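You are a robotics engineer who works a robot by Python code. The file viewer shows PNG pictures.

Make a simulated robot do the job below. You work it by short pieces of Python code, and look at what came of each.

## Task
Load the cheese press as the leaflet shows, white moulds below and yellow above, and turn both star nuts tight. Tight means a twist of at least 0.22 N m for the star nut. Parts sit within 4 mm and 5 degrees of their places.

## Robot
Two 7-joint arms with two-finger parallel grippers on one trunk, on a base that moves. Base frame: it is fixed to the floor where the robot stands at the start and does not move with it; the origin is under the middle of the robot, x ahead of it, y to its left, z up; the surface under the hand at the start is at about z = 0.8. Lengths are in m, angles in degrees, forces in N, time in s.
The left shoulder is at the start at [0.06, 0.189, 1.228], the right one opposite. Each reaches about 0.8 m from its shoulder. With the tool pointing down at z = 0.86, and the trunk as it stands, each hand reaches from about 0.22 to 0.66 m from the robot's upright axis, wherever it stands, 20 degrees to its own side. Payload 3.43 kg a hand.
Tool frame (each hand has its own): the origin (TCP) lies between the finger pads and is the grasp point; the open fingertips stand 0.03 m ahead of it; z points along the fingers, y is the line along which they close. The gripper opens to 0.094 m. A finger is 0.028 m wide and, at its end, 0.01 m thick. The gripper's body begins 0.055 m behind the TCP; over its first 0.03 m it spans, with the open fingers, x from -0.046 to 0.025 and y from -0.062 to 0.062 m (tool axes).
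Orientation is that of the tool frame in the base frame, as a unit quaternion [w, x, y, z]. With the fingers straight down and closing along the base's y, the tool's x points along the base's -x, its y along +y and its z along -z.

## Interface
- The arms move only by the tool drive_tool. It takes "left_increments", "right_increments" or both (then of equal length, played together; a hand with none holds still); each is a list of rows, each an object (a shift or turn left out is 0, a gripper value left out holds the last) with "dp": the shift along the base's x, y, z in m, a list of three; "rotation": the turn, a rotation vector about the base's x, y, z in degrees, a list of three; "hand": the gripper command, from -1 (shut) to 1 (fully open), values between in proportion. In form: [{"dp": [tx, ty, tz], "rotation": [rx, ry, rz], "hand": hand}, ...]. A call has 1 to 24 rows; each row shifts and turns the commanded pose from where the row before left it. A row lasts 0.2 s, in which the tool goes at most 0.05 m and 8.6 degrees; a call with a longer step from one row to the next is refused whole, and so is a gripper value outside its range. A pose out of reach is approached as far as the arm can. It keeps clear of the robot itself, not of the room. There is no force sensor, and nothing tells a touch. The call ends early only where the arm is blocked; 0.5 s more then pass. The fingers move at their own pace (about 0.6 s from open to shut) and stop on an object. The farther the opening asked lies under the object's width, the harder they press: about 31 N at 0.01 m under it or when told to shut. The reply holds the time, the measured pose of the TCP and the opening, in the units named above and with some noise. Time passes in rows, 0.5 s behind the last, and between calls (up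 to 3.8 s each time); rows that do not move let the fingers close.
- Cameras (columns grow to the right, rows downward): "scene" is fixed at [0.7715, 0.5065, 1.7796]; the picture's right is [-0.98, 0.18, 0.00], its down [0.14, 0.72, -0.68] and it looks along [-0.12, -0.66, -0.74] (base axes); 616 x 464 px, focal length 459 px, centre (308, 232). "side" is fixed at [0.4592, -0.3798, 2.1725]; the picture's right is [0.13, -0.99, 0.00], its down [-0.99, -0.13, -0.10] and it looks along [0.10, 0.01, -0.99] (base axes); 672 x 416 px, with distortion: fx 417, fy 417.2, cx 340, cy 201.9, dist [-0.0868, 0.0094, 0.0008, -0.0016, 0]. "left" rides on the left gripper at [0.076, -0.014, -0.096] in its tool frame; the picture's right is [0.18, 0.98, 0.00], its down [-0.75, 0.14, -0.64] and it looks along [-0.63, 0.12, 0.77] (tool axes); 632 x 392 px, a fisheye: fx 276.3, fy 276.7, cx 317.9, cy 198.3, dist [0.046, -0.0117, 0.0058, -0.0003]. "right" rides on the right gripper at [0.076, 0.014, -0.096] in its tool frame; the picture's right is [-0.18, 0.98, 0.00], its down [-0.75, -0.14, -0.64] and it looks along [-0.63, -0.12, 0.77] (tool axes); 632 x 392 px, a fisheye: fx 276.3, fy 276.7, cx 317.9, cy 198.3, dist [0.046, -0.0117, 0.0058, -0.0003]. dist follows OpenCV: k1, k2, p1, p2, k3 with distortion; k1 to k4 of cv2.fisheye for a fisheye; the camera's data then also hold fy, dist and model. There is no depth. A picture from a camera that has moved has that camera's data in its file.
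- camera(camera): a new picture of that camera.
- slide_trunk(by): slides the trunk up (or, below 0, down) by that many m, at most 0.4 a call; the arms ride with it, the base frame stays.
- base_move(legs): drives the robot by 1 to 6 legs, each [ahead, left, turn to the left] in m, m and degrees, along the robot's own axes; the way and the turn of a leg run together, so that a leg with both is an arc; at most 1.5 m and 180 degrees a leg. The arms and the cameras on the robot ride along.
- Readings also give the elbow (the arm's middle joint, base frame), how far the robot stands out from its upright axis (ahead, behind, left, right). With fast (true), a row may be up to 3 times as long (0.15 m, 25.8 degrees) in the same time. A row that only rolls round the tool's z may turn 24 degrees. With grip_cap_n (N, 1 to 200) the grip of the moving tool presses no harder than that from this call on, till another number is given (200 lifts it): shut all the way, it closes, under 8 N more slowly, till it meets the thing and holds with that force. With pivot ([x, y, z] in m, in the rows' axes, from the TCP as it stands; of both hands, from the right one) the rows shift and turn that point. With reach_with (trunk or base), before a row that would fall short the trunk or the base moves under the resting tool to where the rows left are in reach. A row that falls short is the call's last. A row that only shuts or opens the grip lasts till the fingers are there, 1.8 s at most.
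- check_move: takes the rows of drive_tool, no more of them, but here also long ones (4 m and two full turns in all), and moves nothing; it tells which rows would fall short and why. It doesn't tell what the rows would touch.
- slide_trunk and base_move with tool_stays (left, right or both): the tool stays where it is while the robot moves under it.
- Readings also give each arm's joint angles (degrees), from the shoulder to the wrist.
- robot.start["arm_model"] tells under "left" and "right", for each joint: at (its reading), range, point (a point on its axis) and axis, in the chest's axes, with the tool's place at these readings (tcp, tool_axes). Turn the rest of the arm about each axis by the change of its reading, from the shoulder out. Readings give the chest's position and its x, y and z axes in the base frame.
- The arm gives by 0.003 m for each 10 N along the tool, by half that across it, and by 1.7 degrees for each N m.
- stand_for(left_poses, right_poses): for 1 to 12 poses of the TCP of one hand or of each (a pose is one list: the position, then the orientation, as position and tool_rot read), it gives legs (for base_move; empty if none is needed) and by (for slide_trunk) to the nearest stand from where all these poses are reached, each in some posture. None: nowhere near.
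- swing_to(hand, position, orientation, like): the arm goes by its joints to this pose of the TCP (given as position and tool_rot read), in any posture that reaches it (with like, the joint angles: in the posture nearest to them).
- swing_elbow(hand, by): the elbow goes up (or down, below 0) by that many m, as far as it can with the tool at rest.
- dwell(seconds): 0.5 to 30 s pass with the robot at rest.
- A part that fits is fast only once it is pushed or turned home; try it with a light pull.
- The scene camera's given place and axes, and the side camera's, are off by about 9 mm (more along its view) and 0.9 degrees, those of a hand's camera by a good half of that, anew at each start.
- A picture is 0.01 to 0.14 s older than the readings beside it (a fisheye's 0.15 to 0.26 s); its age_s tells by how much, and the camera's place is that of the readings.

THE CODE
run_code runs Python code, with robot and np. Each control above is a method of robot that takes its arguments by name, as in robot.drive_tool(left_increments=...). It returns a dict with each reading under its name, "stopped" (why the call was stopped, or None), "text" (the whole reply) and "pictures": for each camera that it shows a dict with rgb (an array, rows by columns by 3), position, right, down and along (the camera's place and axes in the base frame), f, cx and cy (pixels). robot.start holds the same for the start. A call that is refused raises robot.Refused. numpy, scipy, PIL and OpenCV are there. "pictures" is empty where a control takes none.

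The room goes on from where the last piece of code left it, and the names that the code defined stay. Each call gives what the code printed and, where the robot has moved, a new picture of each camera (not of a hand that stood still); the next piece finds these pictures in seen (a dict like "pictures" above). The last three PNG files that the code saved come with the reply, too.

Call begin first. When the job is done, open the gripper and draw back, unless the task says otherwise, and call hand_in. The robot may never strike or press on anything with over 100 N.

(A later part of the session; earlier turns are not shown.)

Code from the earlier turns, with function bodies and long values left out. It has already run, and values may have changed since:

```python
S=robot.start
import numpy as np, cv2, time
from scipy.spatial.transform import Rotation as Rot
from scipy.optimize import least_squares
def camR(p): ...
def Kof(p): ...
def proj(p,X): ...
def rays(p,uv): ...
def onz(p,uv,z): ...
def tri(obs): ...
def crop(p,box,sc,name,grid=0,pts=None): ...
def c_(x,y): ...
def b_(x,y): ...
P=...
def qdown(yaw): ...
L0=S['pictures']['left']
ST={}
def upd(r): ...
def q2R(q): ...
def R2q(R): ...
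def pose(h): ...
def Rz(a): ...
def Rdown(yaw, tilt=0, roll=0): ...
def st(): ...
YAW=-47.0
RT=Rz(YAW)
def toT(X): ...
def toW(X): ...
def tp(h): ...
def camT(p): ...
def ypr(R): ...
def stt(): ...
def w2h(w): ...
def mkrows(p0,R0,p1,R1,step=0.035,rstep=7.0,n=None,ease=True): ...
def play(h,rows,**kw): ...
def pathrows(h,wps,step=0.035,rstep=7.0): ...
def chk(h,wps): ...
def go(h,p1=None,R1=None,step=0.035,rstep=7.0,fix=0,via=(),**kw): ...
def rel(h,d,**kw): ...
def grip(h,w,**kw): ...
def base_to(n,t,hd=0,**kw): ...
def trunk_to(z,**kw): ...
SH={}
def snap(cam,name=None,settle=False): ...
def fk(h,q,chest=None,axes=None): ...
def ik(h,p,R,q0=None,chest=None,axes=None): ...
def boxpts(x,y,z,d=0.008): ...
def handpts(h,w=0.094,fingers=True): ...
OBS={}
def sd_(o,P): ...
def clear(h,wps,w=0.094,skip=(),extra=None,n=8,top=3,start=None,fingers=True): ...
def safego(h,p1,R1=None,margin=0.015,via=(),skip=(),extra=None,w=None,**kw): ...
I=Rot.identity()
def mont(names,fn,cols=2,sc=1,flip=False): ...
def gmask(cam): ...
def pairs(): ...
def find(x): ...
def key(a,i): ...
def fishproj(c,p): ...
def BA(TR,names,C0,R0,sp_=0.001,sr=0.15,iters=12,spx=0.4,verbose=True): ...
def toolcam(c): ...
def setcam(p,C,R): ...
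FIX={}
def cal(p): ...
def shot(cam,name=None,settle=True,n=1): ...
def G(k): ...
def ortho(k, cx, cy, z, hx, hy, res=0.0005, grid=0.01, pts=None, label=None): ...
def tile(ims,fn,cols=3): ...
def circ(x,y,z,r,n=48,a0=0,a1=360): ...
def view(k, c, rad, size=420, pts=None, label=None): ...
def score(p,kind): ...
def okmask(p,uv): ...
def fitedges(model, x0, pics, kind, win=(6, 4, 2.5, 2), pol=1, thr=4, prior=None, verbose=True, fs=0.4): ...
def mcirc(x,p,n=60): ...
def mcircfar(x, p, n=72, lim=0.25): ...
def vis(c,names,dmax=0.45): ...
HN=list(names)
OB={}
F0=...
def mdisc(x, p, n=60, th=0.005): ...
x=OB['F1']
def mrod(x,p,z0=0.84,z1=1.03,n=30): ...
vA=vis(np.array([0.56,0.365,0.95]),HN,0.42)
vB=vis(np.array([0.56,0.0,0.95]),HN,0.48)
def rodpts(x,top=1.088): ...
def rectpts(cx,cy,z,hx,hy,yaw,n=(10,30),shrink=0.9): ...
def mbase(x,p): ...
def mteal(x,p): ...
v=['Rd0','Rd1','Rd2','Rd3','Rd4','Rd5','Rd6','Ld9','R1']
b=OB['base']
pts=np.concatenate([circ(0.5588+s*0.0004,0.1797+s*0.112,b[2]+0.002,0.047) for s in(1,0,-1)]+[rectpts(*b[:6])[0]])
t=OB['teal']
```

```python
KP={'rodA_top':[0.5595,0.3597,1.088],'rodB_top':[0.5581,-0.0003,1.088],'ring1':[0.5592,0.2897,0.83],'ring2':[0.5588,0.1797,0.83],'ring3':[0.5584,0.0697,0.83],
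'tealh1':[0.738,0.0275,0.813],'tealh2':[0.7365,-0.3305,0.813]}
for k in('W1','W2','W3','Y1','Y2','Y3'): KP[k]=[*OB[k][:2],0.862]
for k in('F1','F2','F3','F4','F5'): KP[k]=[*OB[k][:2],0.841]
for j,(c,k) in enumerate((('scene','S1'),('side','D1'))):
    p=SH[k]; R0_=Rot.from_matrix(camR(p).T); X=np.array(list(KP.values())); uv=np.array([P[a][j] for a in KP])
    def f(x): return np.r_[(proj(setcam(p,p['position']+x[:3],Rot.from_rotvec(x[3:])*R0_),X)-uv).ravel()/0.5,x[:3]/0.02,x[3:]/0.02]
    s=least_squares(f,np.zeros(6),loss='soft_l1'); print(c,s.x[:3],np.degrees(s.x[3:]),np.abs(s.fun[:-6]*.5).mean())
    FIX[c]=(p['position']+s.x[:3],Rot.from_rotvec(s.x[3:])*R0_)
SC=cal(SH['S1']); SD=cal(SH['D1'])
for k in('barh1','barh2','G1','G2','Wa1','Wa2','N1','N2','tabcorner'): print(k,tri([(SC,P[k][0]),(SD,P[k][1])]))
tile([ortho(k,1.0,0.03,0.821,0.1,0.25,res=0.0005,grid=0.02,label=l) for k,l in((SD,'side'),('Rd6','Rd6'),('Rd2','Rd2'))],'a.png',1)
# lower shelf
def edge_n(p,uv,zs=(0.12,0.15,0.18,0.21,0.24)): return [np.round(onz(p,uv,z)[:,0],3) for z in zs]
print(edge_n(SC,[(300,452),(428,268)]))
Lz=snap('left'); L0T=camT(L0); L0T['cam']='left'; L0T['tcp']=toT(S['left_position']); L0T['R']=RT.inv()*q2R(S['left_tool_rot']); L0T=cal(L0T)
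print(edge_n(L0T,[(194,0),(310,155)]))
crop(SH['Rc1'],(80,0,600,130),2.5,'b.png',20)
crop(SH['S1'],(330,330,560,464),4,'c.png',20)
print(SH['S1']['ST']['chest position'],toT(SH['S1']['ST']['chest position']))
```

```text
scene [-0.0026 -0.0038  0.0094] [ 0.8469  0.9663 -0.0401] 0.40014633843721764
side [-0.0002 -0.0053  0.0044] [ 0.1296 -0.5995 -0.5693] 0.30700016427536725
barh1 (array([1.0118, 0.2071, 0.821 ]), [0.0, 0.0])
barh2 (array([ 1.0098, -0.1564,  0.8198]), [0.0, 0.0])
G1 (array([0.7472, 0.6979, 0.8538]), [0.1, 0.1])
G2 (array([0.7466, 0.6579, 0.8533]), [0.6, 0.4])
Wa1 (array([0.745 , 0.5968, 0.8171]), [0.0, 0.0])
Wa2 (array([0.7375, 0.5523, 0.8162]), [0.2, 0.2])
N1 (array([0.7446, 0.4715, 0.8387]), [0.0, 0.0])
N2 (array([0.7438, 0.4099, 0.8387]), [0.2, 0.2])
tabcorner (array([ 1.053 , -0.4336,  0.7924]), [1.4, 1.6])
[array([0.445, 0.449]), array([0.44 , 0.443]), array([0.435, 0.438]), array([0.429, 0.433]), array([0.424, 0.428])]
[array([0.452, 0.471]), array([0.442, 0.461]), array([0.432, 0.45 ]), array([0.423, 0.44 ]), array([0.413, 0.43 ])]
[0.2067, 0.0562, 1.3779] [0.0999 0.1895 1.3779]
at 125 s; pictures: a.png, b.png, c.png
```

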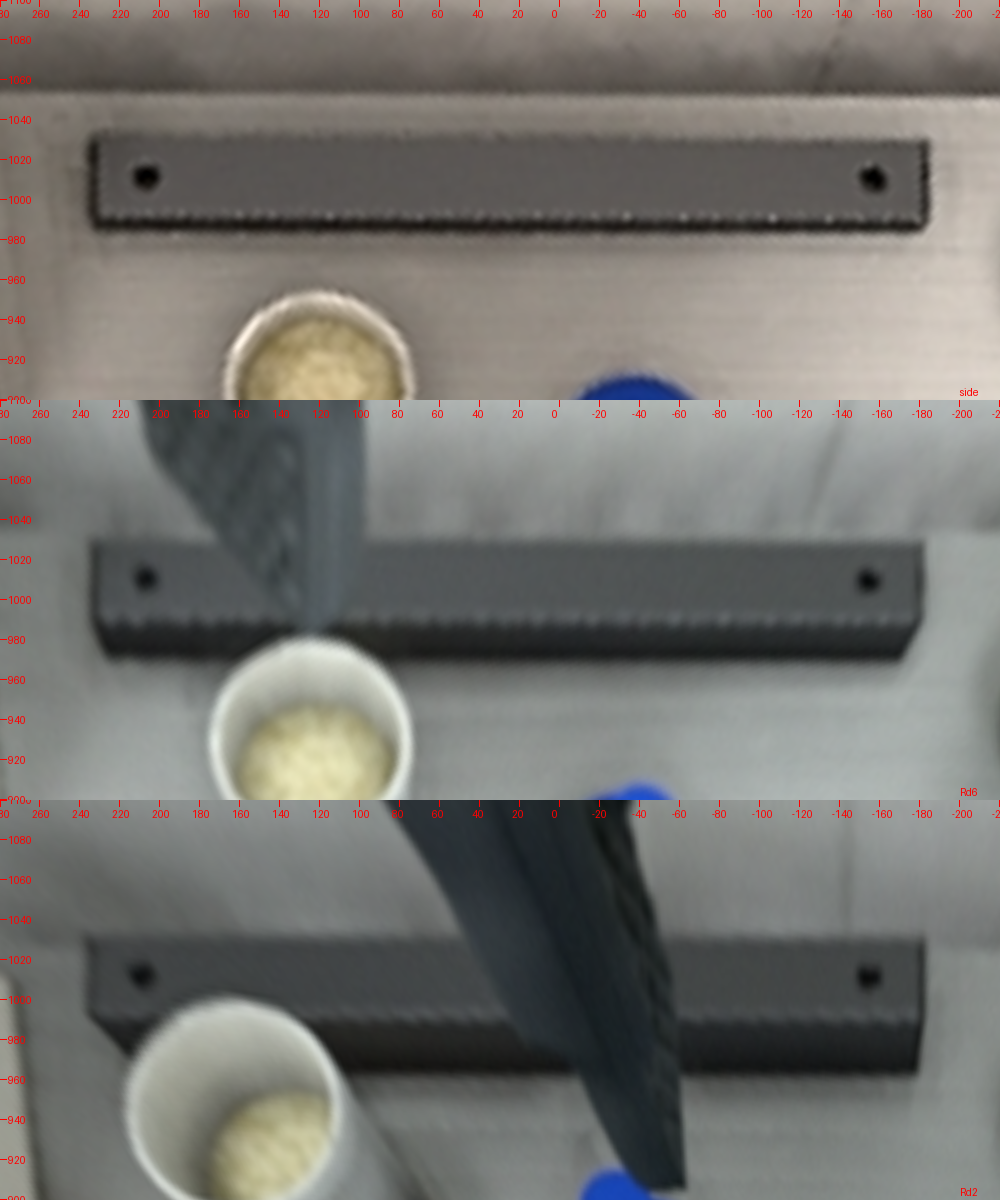

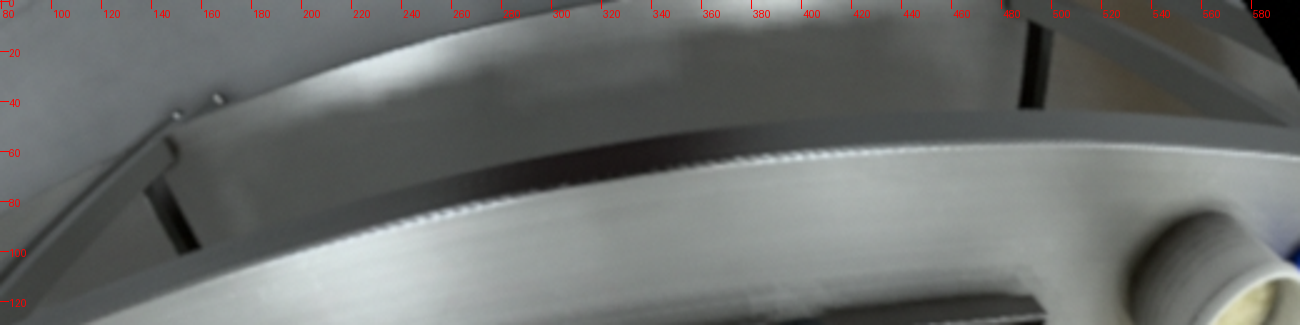

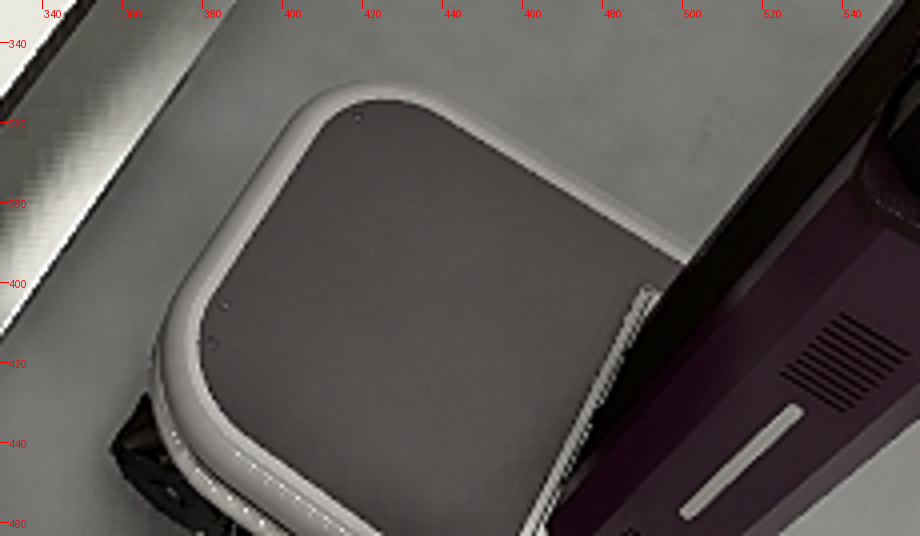

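```python
ZT=0.801
OBS.clear()
OBS['rodA']=('cyl',0.5595,0.3597,0.005,0.8,1.088); OBS['rodB']=('cyl',0.5581,-0.0003,0.005,0.8,1.088)
OBS['table']=('box',np.array([0.725,0.2,0.4005]),np.array([0.335,2,0.4005]),I)
OBS['wall']=('box',np.array([1.56,0.2,1]),np.array([0.5,3,2]),I)
OBS['press']=('box',np.array([0.5588,0.1797,0.815]),np.array([0.085,0.217,0.016]),I)
for a,b in [((183,129),b_(686,280)),((241,219),b_(550,447)),((138,329),b_(302,188))]: print(tri([(SC,a),(SD,b)]))
for k in('W1','W2','W3','Y1','Y2','Y3'): OBS[k]=('cyl',OB[k][0],OB[k][1],0.0455,0.8,0.862)
for k in F0:
    OBS[k]=('cyl',OB[k][0],OB[k][1],0.017,0.8,0.842); OBS[k+'d']=('cyl',OB[k][0],OB[k][1],0.039,0.8,0.811)
OBS['teal']=('box',np.array([0.7373,-0.1515,0.817]),np.array([0.063,0.198,0.016]),I)
OBS['bar']=('box',np.array([1.011,0.026,0.811]),np.array([0.02,0.207,0.01]),I)
OBS['strip']=('box',np.array([0.745,0.56,0.828]),np.array([0.03,0.19,0.027]),I)
OBS['leaflet']=('box',np.array([0.905,0.505,0.93]),np.array([0.005,0.215,0.152]),Rot.from_euler('z',7.2,degrees=True)*Rot.from_euler('y',30,degrees=True))
lib6=r'''
def chest():
    ax=ST['chest axes'][0]; return toT(ST['chest position']), np.degrees(np.arctan2(ax[1],ax[0]))-YAW
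def park(h,x=0.22,y=0.36,z=-0.12,**kw):
    c,hd=chest(); s=1 if h=='left' else -1
    return safego(h,c+Rz(hd).apply([x,s*y,z]),Rdown(hd+s*20),**kw)
def dmove(h,d=(0,0,0),rv=(0,0,0),step=0.02,rstep=6,n=None,hold=0,**kw):
    rows=mkrows(np.zeros(3),Rot.identity(),np.array(d,float),Rot.from_rotvec(rv,degrees=True),step,rstep,n)
    return play(h,rows+[{'dp':[0,0,0]}]*hold,**kw)
def align(h,p,dpos,Rwant=None,**kw):
    rv=(0,0,0) if Rwant is None else (Rwant*p['R'].inv()).as_rotvec(degrees=True)
    return dmove(h,dpos,rv,**kw)
'''
open('lib6.py','w').write(lib6); exec(lib6)
print(park('right')); base_to(0.10,0.22,0); trunk_to(1.30); stt()
print(safego('left',[0.4795,0.512,0.93],Rdown(90),via=[([0.44,0.53,1.05],Rdown(70))],margin=0.02))
p=shot('left','w1a'); stt(); print(p['tcp'],ypr(p['R']))
crop(p,(120,0,520,280),3,'a.png',20,proj(p,circ(*OB['W1'][:2],0.862,0.045)))
```

```text
(array([1.0008, 0.3   , 1.0647]), [0.4, 0.3])
(array([0.8514, 0.2855, 0.8039]), [1.1, 1.0])
(array([0.8035, 0.7018, 0.8066]), [0.0, 0.0])
True
left [0.3584 0.5444 1.1283] [ 0.99  0.19 -0.17] w 0.0937 [32.9, 3.4, 27.0, 131.8, 0.7, 17.8, -33.0]
right [ 0.3244 -0.1295  1.1677] [-19.49  -0.13  -0.22] w 0.0941 [46.2, -11.0, 34.9, 125.8, -0.4, 30.3, -26.1]
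chest [0.1022 0.2269 1.3029] hd 0.5 t 133.1 stopped None
True
left [0.4795 0.5108 0.9294] [89.82  0.19  0.17] w 0.0937 [16.3, 47.3, 33.2, 95.5, -1.9, 3.9, 75.0]
right [ 0.3254 -0.1286  1.1678] [-19.49  -0.13  -0.22] w 0.0941 [46.2, -11.0, 35.0, 125.8, -0.4, 30.2, -26.1]
chest [0.1029 0.2258 1.3021] hd 0.5 t 137.4 stopped None
[0.4811 0.5106 0.929 ] [89.7482  0.0742  0.0976]
at 137 s; pictures: scene, right, left, side, a.png
```

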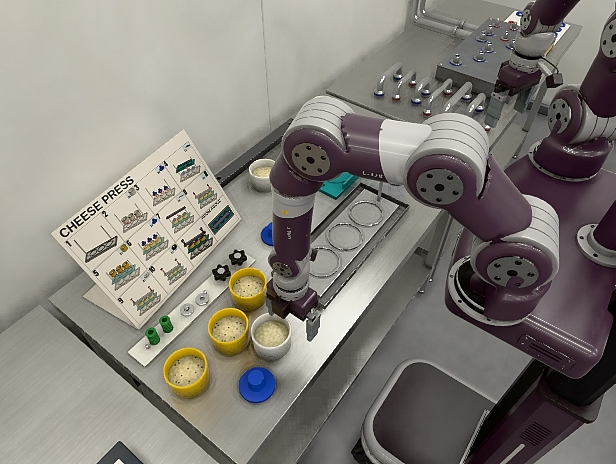

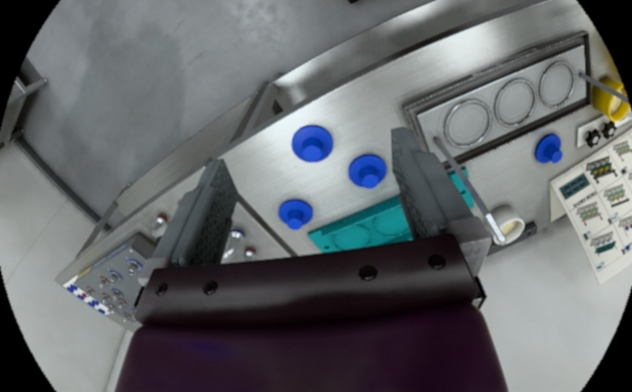

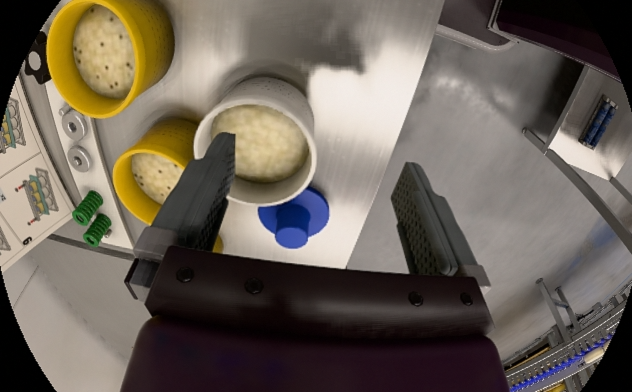

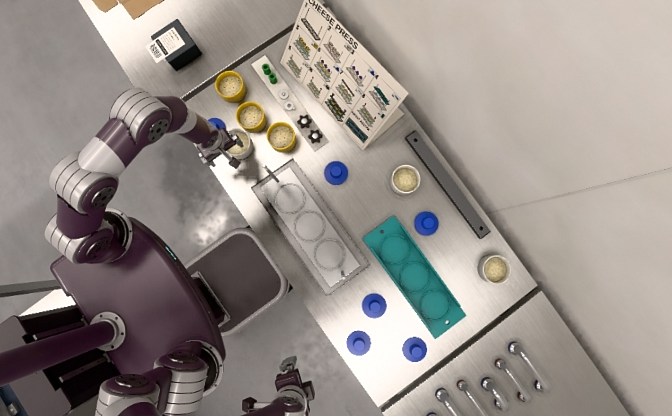

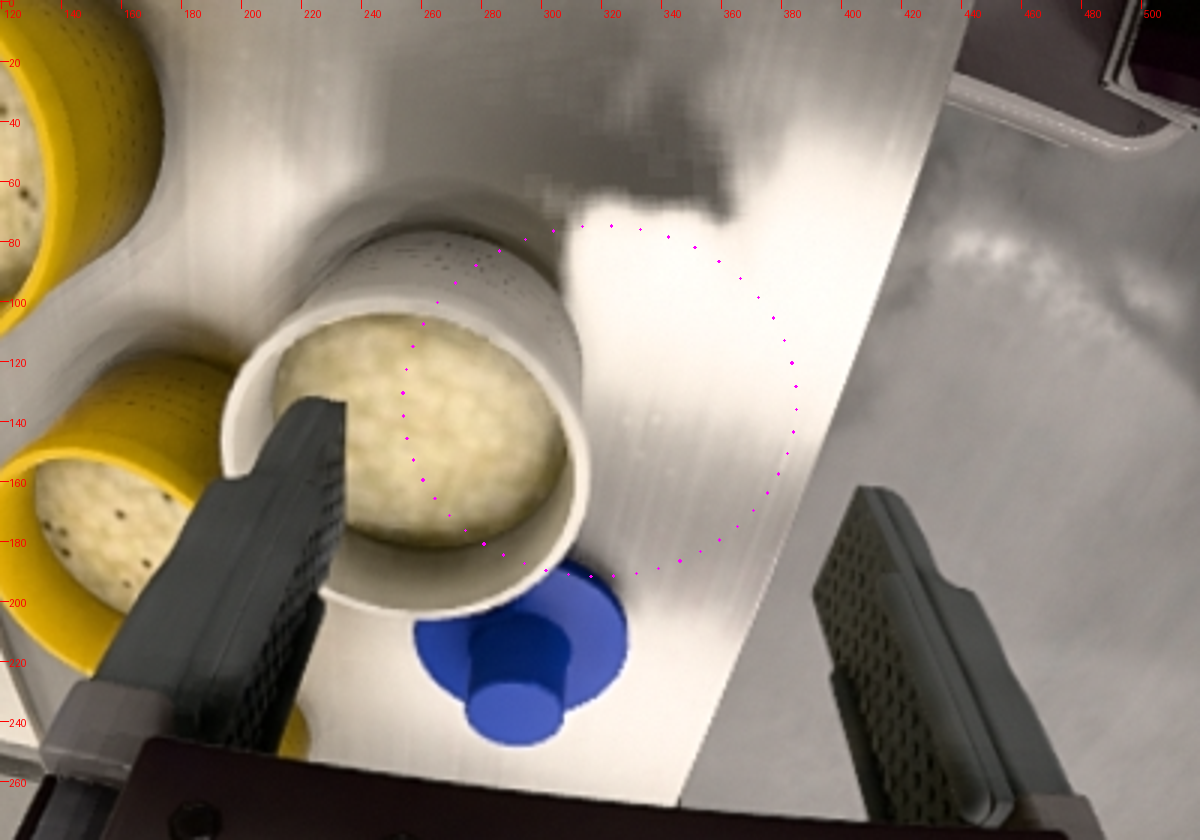

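```python
a=shot('side',settle=False); b=shot('scene',settle=False)
def diffim(a,b):
    A=a['rgb'].astype(float); B=b['rgb'].astype(float); B*=np.median(A)/np.median(B)
    return np.clip(128+(A-B),0,255).astype(np.uint8)
crop(diffim(a,SD),(180,0,540,400),2.5,'a.png'); crop(diffim(b,SC),(100,80,470,420),2.5,'b.png')
print(onz(p,(255,150),0.862))
c0=onz(p,(255,150),0.862)
x=fitedges(mcircfar,[c0[0],c0[1],0.862,0.045],[p],'gray',pol=0,win=(6,4,2.5,2),prior=[1,1,0.0005,0.001],thr=2)
crop(p,(160,50,360,250),5,'c.png',20,proj(p,circ(*x)))
for k in('Y3','Y2'): fitedges(mcircfar,OB[k],[p],'yel',prior=[1,1,1e-4,1e-4]); print(OB[k])
```

```text
[0.5231 0.5282 0.862 ]
  fit [0.5242 0.5357 0.862  0.0454] n [25] med 0.06
  fit [0.6513 0.4687 0.8624 0.0454] n [26] med 0.08
[0.6521 0.4698 0.8624 0.0454]
  fit [0.6104 0.5847 0.8608 0.0457] n [19] med 0.04
[0.6102 0.584  0.8608 0.0457]
at 137 s; pictures: a.png, b.png, c.png
```

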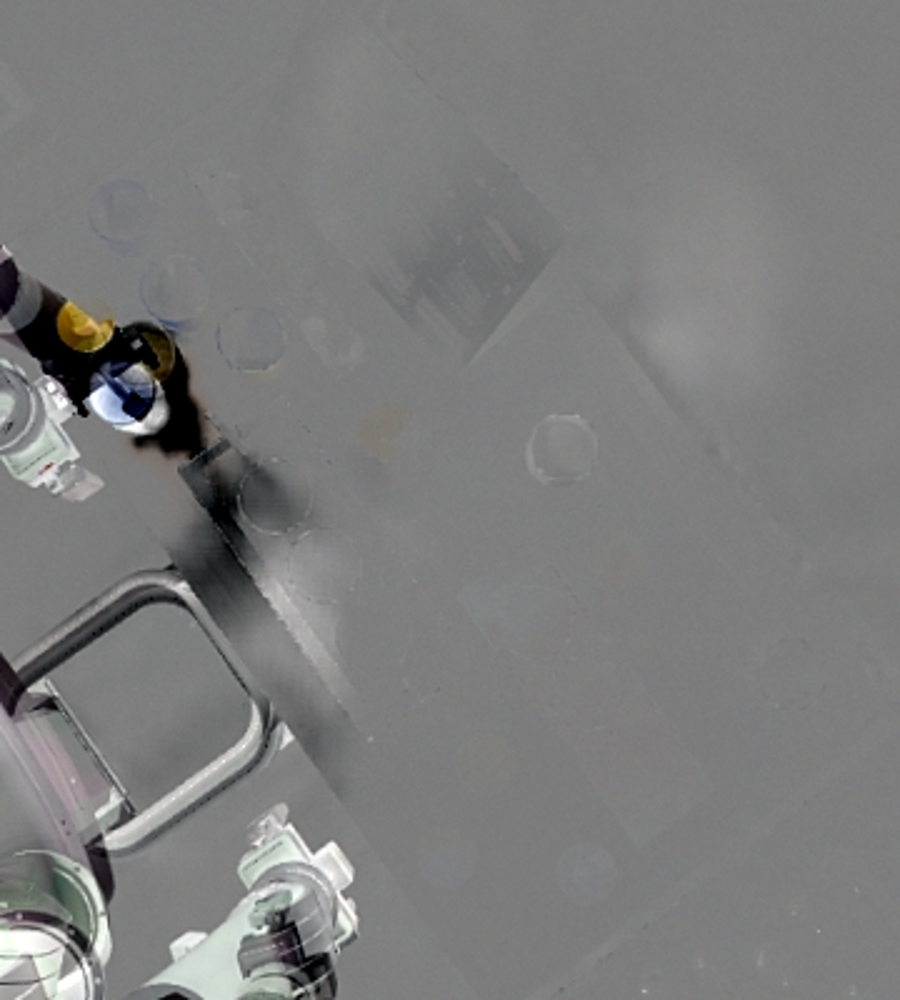

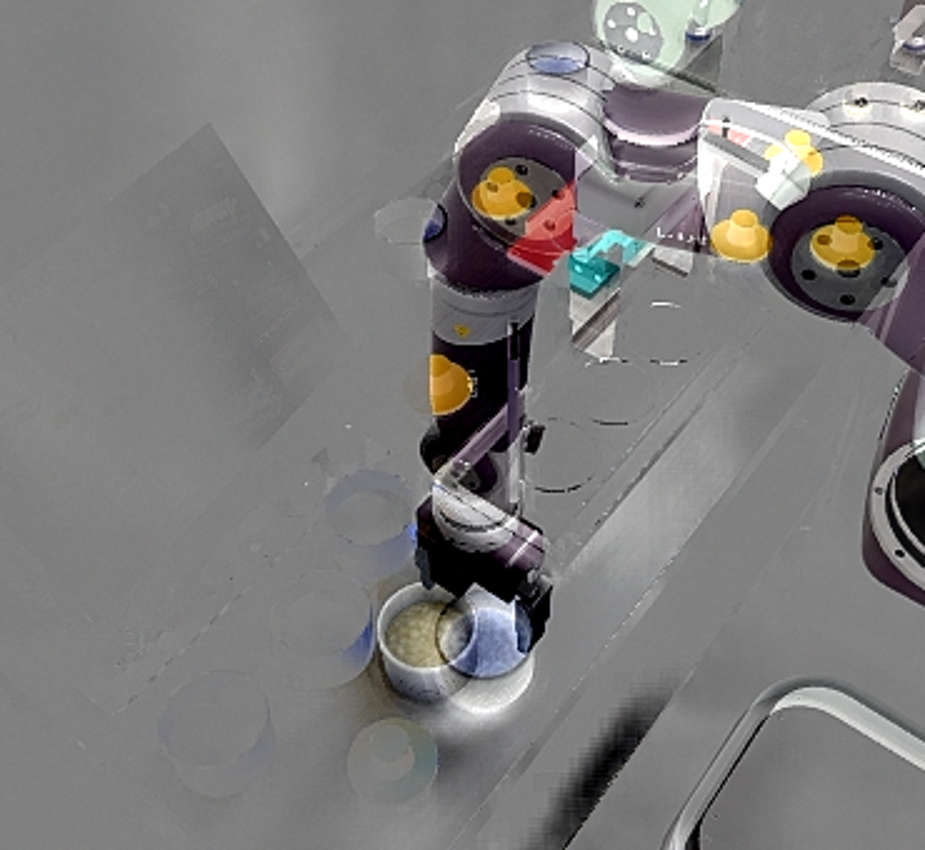

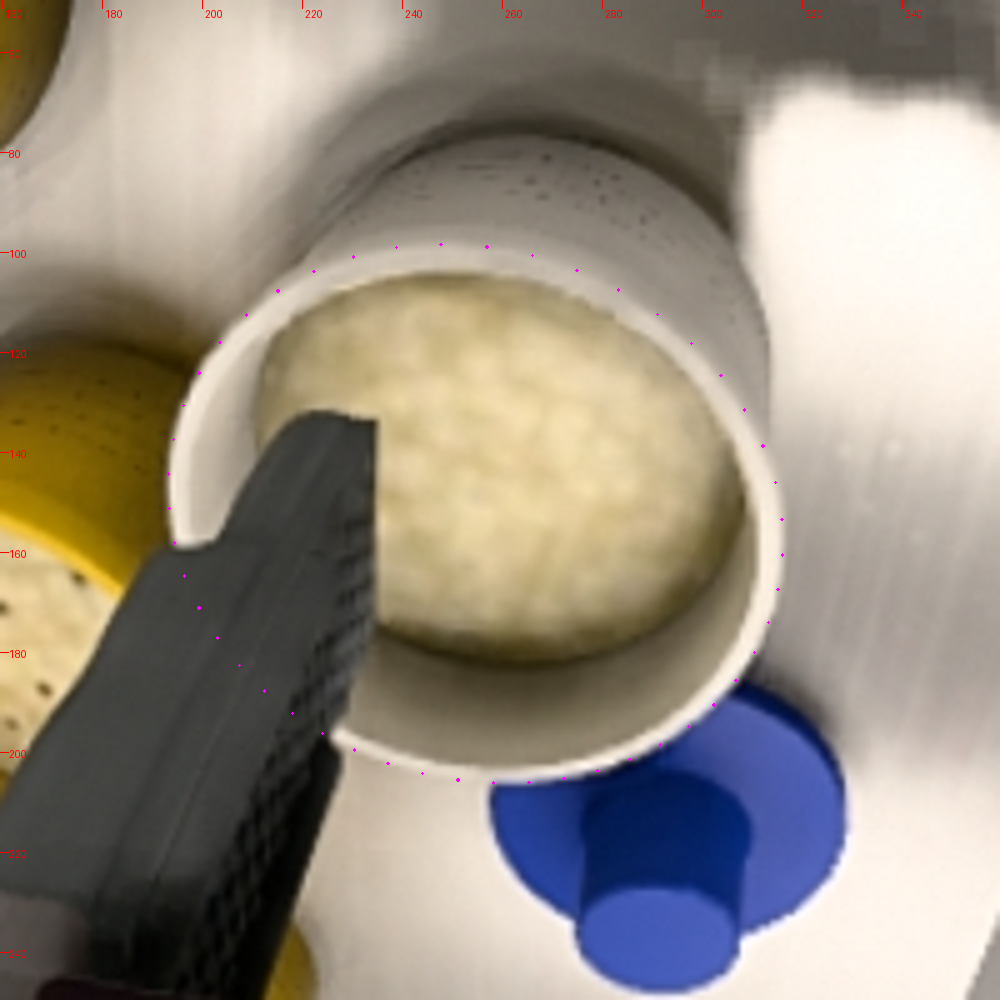

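```python
OB['W1']=np.array([0.5242,0.5357,0.862,0.0453]); OBS['W1']=('cyl',0.5242,0.5357,0.0455,0.8,0.862)
rel('left',[0,0,0.04])
trunk_to(1.19,tool_stays='left'); stt()
for y in(30,45,60): print(y,clear('left',[([0.5242,0.5357,0.86],None)],start=(np.array([0.5242,0.5357,0.93]),Rdown(y)),skip=('W1',)))
print(safego('left',[0.5242,0.5357,0.915],Rdown(40),via=[([0.5242,0.5357,0.96],Rdown(40))],margin=0.015))
p=shot('left','w1b'); stt(); print(p['tcp'],ypr(p['R']))
def rimfit(p,c,z,kind='gray',r=0.0453,win=(5,4,2.5,2),pz=0.0005):
    return fitedges(mcircfar,[c[0],c[1],z,r],[p],kind,pol=0 if kind=='gray' else 1,win=win,prior=[1,1,pz,0.0003],thr=2)
x=rimfit(p,OB['W1'],0.862); print(x[:3]-p['tcp'])
crop(p,(170,20,470,260),4,'a.png',20,proj(p,circ(*x)))
```

```text
left [0.4815 0.5124 0.9698] [89.82  0.36 -0.02] w 0.0937 [16.4, 21.6, 28.4, 108.8, -0.4, 21.2, 73.4]
right [ 0.3261 -0.1281  1.0545] [-19.49  -0.13  -0.22] w 0.0941 [46.1, -12.5, 37.5, 124.2, -0.4, 30.8, -26.1]
chest [0.1024 0.2265 1.1909] hd 0.5 t 140.8 stopped None
30 [('F1d', 0.0207), ('table', 0.029), ('F1', 0.0294)]
45 [('F1d', 0.0215), ('table', 0.029), ('F1', 0.032)]
60 [('Y2', 0.0253), ('F1d', 0.0272), ('table', 0.029)]
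True
left [0.523  0.536  0.9142] [40.   -0.33 -0.25] w 0.0937 [18.4, 35.8, 27.7, 95.1, 0.8, 21.6, 20.6]
right [ 0.3263 -0.128   1.0541] [-19.49  -0.13  -0.22] w 0.0941 [46.1, -12.5, 37.5, 124.2, -0.4, 30.8, -26.1]
chest [0.1027 0.2267 1.1909] hd 0.5 t 144.1 stopped None
[0.5232 0.5367 0.9145] [40.0707 -0.4012 -0.1604]
  fit [0.5239 0.5362 0.8621 0.0454] n [49] med 0.13
[ 0.0007 -0.0006 -0.0524]
at 144 s; pictures: scene, right, left, side, a.png
```

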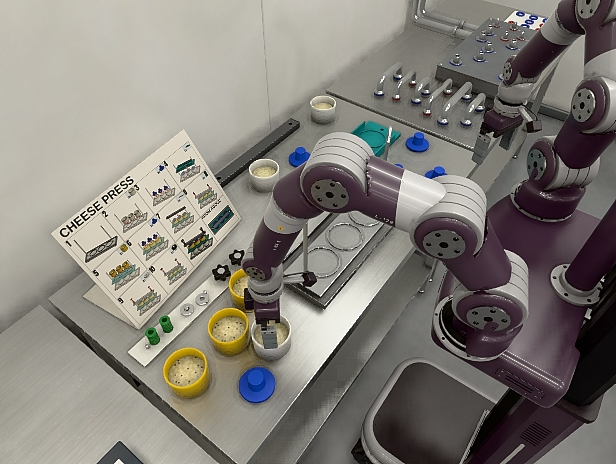

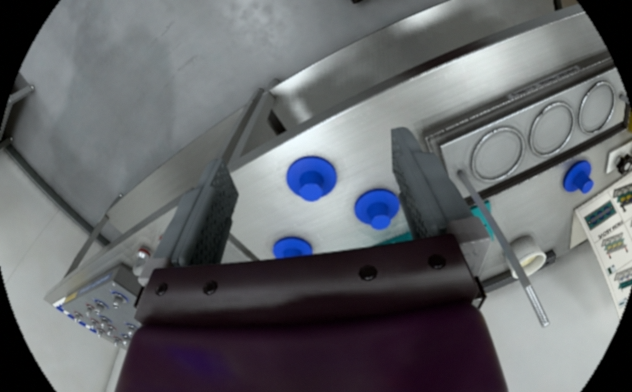

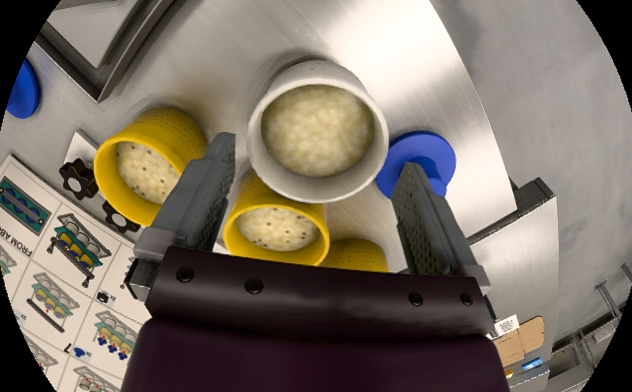

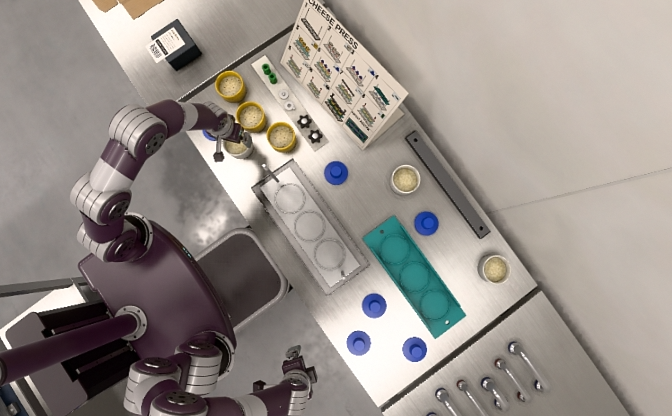

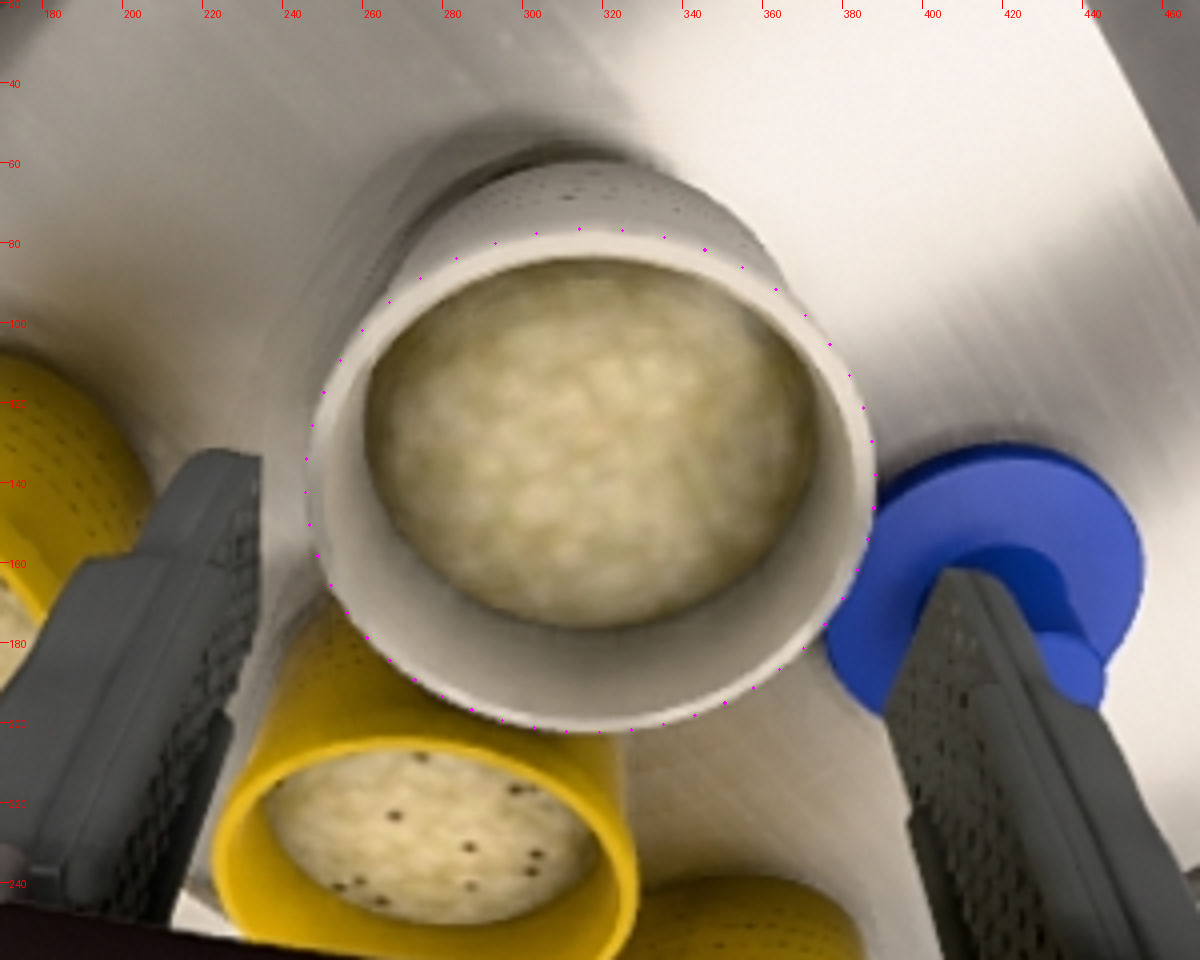

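```python
d=x[:3]-p['tcp']; align('left',p,[d[0],d[1],d[2]+0.035],Rdown(40))
p=shot('left'); x=rimfit(p,x,0.862); d=x[:3]-p['tcp']; print(d,p['R'].inv().apply(d),ypr(p['R']))
if np.hypot(*d[:2])<0.0015:
    dmove('left',[d[0],d[1],0],n=1); dmove('left',[0,0,d[2]+0.005],step=0.008)
    p=shot('left'); x=rimfit(p,x,0.862); d=x[:3]-p['tcp']; print(d,p['R'].inv().apply(d),ypr(p['R']))
    if np.hypot(*d[:2])<0.002:
        print(grip('left',0,grip_cap_n=20)); 
        p=shot('left'); x=rimfit(p,x,0.862); d=x[:3]-p['tcp']; print(d,p['R'].inv().apply(d),ypr(p['R']))
stt()
crop(p,(170,40,470,280),4,'a.png',20,proj(p,circ(*x)))
```

```text
fit [0.5252 0.5361 0.8622 0.0457] n [36] med 0.1
[-0.0007  0.0005 -0.0347] [0.0002 0.0007 0.0347] [39.9209 -0.0225  0.1702]
  fit [0.5272 0.5362 0.8619 0.0427] n [27] med 0.17
[ 0.0034  0.0016 -0.0051] [-0.0036 -0.001   0.0051] [39.9237 -0.009   0.1681]
left [0.5229 0.535  0.8674] [39.89 -0.01  0.23] w 0.0937 [17.9, 42.9, 29.6, 90.8, -0.6, 16.7, 22.3]
right [ 0.3263 -0.1281  1.0541] [-19.49  -0.13  -0.22] w 0.0941 [46.1, -12.5, 37.5, 124.2, -0.4, 30.8, -26.1]
chest [0.1027 0.2267 1.1909] hd 0.5 t 147.9 stopped None
at 148 s; pictures: scene, left, side, a.png
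```

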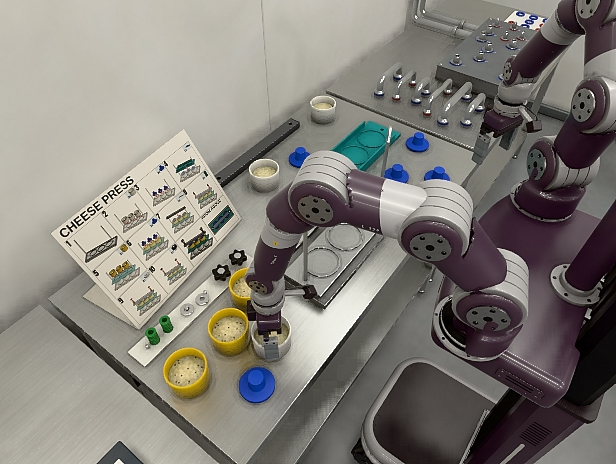

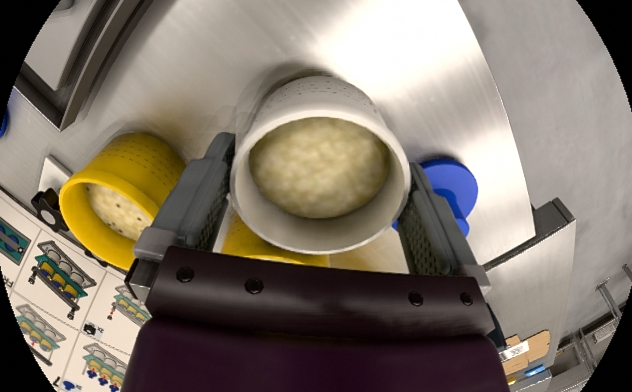

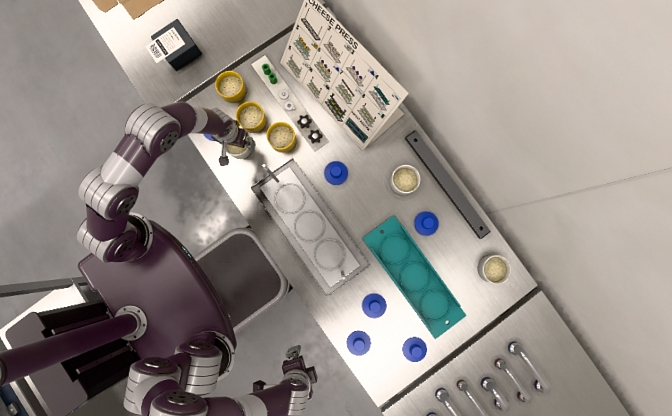

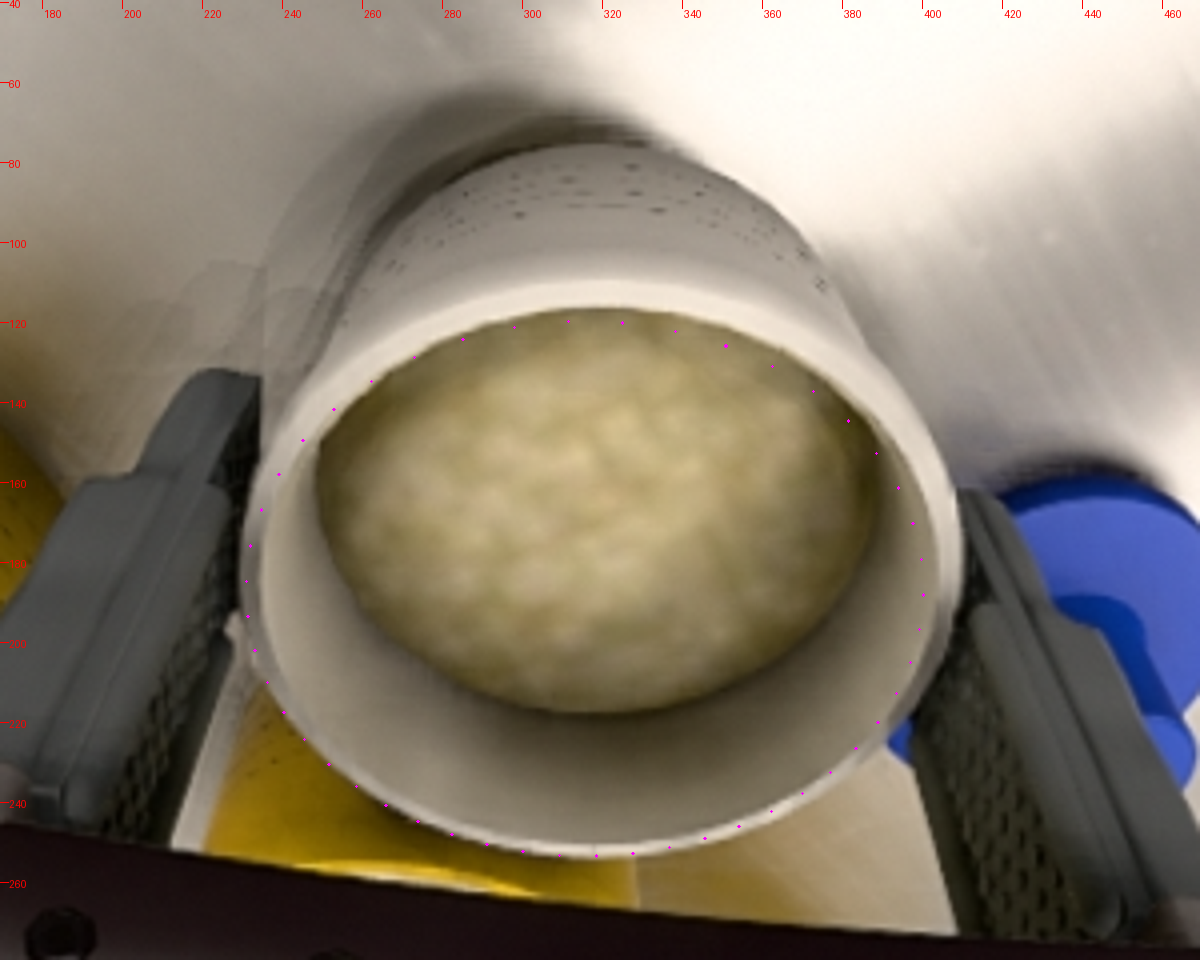

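```python
def mrim(x,p,n=90):
    # far side: outer edge (x[3]); near side: inner edge (x[4])
    P,Q=mcirc(x,p,n); nr=(Q-P)/0.0005; v=p['position']-P; v[:,2]=0; c=(nr*v).sum(1)/np.linalg.norm(v,axis=1)
    near=c>0; Pi=circ(x[0],x[1],x[2],x[4],n); Qi=circ(x[0],x[1],x[2],x[4]-0.0005,n)
    P[near]=Pi[near]; Q[near]=Qi[near]; return P,Q,(c<-0.1)|(c>0.35)
xx=fitedges(mrim,[0.5239,0.5362,0.862,0.0453,0.0405],['w1b'],'gray',pol=0,win=(3,2),prior=[1,1,1e-4,1,1],thr=2)
RIN=xx[4]
def rimfit(p,c,z,kind='gray',win=(4,3,2,1.5),pz=0.0006,verbose=True):
    return fitedges(mrim,[c[0],c[1],z,0.0454,RIN],[p],kind,pol=0 if kind=='gray' else 1,win=win,prior=[1,1,pz,1e-5,1e-5],thr=2,verbose=verbose)
x=rimfit(p,OB['W1'],0.862); d=x[:3]-p['tcp']; print(p['R'].inv().apply(d))
print(grip('left',0,grip_cap_n=20))
p=shot('left'); x=rimfit(p,OB['W1'],0.862); d=x[:3]-p['tcp']; print(p['R'].inv().apply(d)); g0=p['R'].inv().apply(d)
dmove('left',[0,0,0.03],step=0.01); dmove('left',[0,0,0.06])
p=shot('left'); c=p['tcp']+p['R'].apply(g0); x=rimfit(p,c,c[2]); d=x[:3]-p['tcp']; print(p['R'].inv().apply(d)); g1=p['R'].inv().apply(d)
stt()
crop(p,(170,40,470,280),4,'a.png',20,proj(p,np.r_[circ(*x[:4]),circ(x[0],x[1],x[2]-0.06,0.043)]))
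```

```text
fit [0.5239 0.5361 0.862  0.0455 0.0414] n [78] med 0.1
  fit [0.5238 0.5351 0.8624 0.0454 0.0414] n [51] med 0.19
[-0.0003  0.0004  0.0047]
0.09
  fit [0.5244 0.535  0.8624 0.0454 0.0414] n [50] med 0.14
[-0.0003  0.      0.0047]
  fit [0.526  0.5373 0.9487 0.0454 0.0414] n [49] med 0.17
[-0.0017  0.0003  0.0084]
left [0.5251 0.5367 0.9563] [40.01 -0.14  0.34] w 0.09 [18.0, 29.9, 25.9, 97.6, -0.4, 26.7, 22.0]
right [ 0.326  -0.1278  1.0545] [-19.49  -0.13  -0.22] w 0.0941 [46.2, -12.6, 37.5, 124.3, -0.4, 30.8, -26.1]
chest [0.1028 0.2268 1.1908] hd 0.5 t 151.9 stopped None
at 152 s; pictures: scene, left, side, a.png
```

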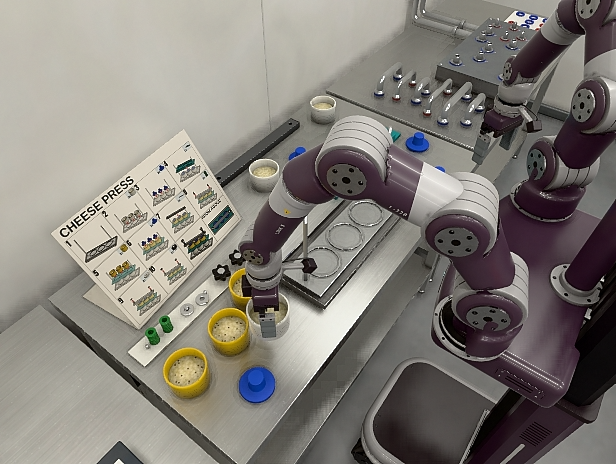

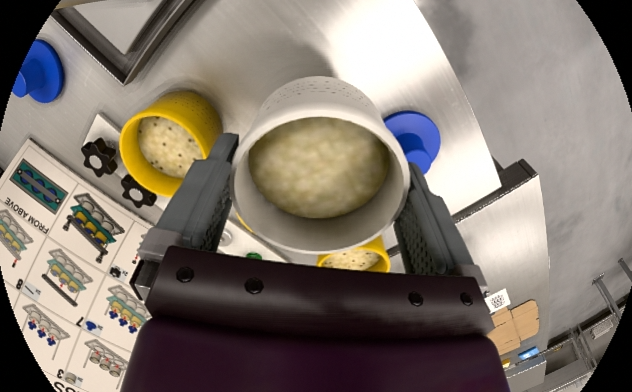

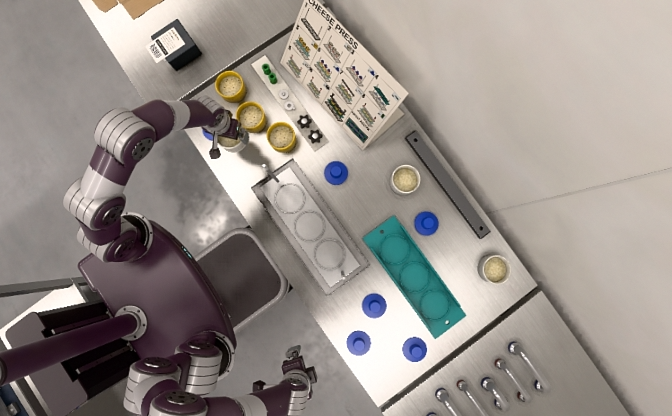

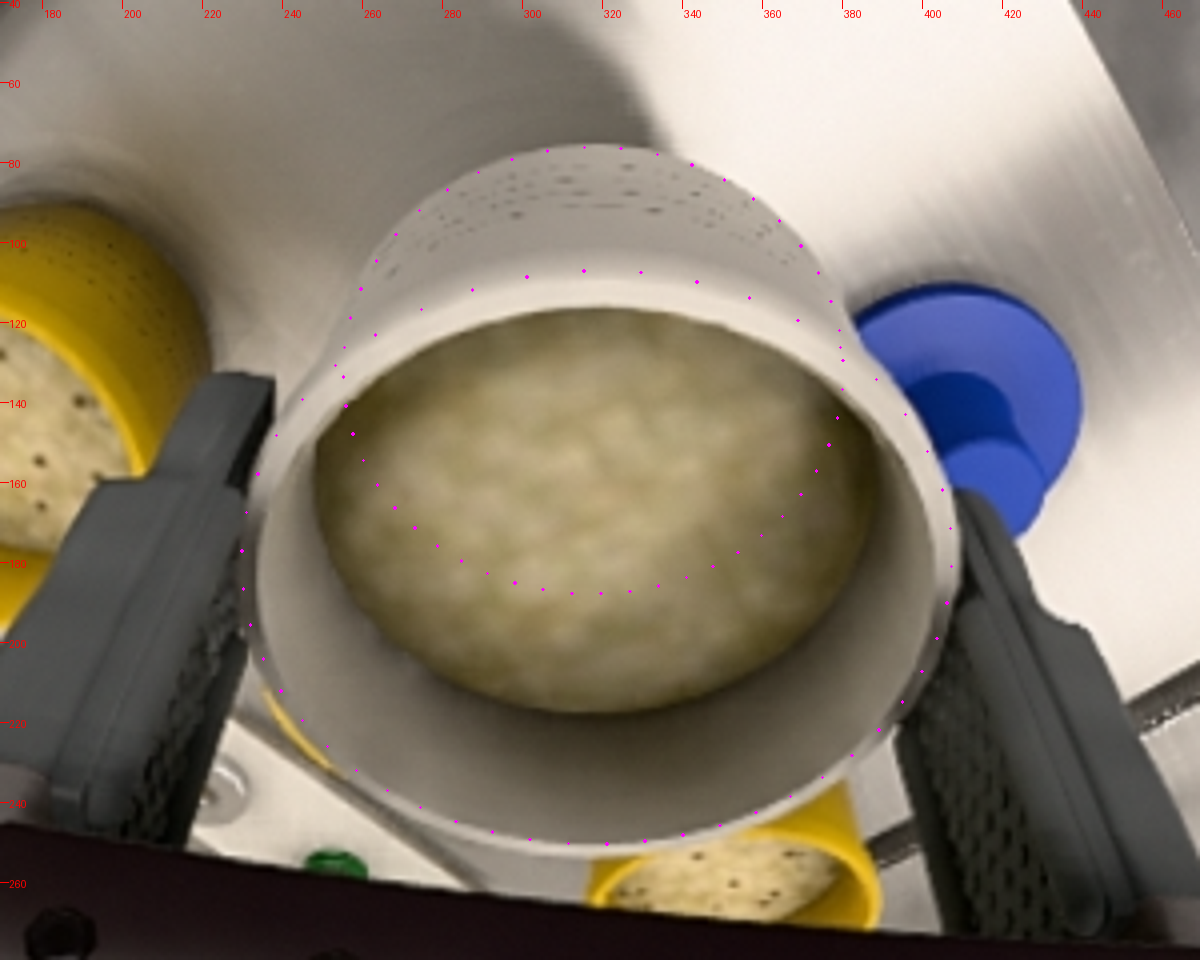

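```python
del OBS['W1']
def cylpts(r,z0,z1): return np.concatenate([circ(0,0,z,r,32) for z in np.linspace(z0,z1,7)])
MP=cylpts(0.0455,0.005,0.066)
RING={1:np.array([0.5592,0.2897]),2:np.array([0.5588,0.1797]),3:np.array([0.5584,0.0697])}
print(safego('left',[0.43,0.46,0.97],Rdown(90),extra=MP))
base_to(0.09,0.07,0); stt()
print(clear('left',[([0.45,0.285,0.95],Rdown(90)),([*RING[1],0.93],Rdown(90)),([*RING[1],0.90],Rdown(90))],extra=MP))
print(safego('left',[*RING[1],0.915],Rdown(90),extra=MP,via=[([0.45,0.285,0.95],Rdown(90)),([*RING[1],0.94],Rdown(90))],margin=0.012,step=0.025))
p=shot('left','pl1'); stt(); print(p['tcp'],ypr(p['R']))
def presspts(z=0.83,r=0.0475): return np.concatenate([circ(*RING[i],z,r) for i in(1,2,3)])
crop(p,(150,0,490,270),4,'a.png',20,proj(p,presspts()))
s=shot('scene',settle=False); crop(s,(230,130,430,330),5,'b.png')
```

```text
True
left [0.4147 0.3022 0.9715] [89.92  0.13 -0.3 ] w 0.09 [9.1, 12.1, 34.0, 120.3, -0.4, 13.3, 80.9]
right [ 0.3112 -0.2865  1.0547] [-19.49  -0.25  -0.03] w 0.0941 [46.2, -12.6, 37.5, 124.3, -0.4, 30.8, -26.2]
chest [0.0894 0.0688 1.1911] hd 0.4 t 156.0 stopped None
[('press', 0.003), ('rodA', 0.018), ('table', 0.033)]
True
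left [0.5586 0.2892 0.9148] [89.92  0.06 -0.15] w 0.09 [3.9, 39.3, 26.1, 88.3, -0.2, 26.1, 85.9]
right [ 0.3131 -0.2846  1.0547] [-19.49  -0.13  -0.22] w 0.0941 [46.2, -12.6, 37.5, 124.3, -0.4, 30.8, -26.2]
chest [0.0917 0.0696 1.1902] hd 0.4 t 159.0 stopped None
[0.5598 0.2891 0.9153] [89.9322  0.1109 -0.0573]
at 159 s; pictures: scene, right, left, side, a.png, b.png
```

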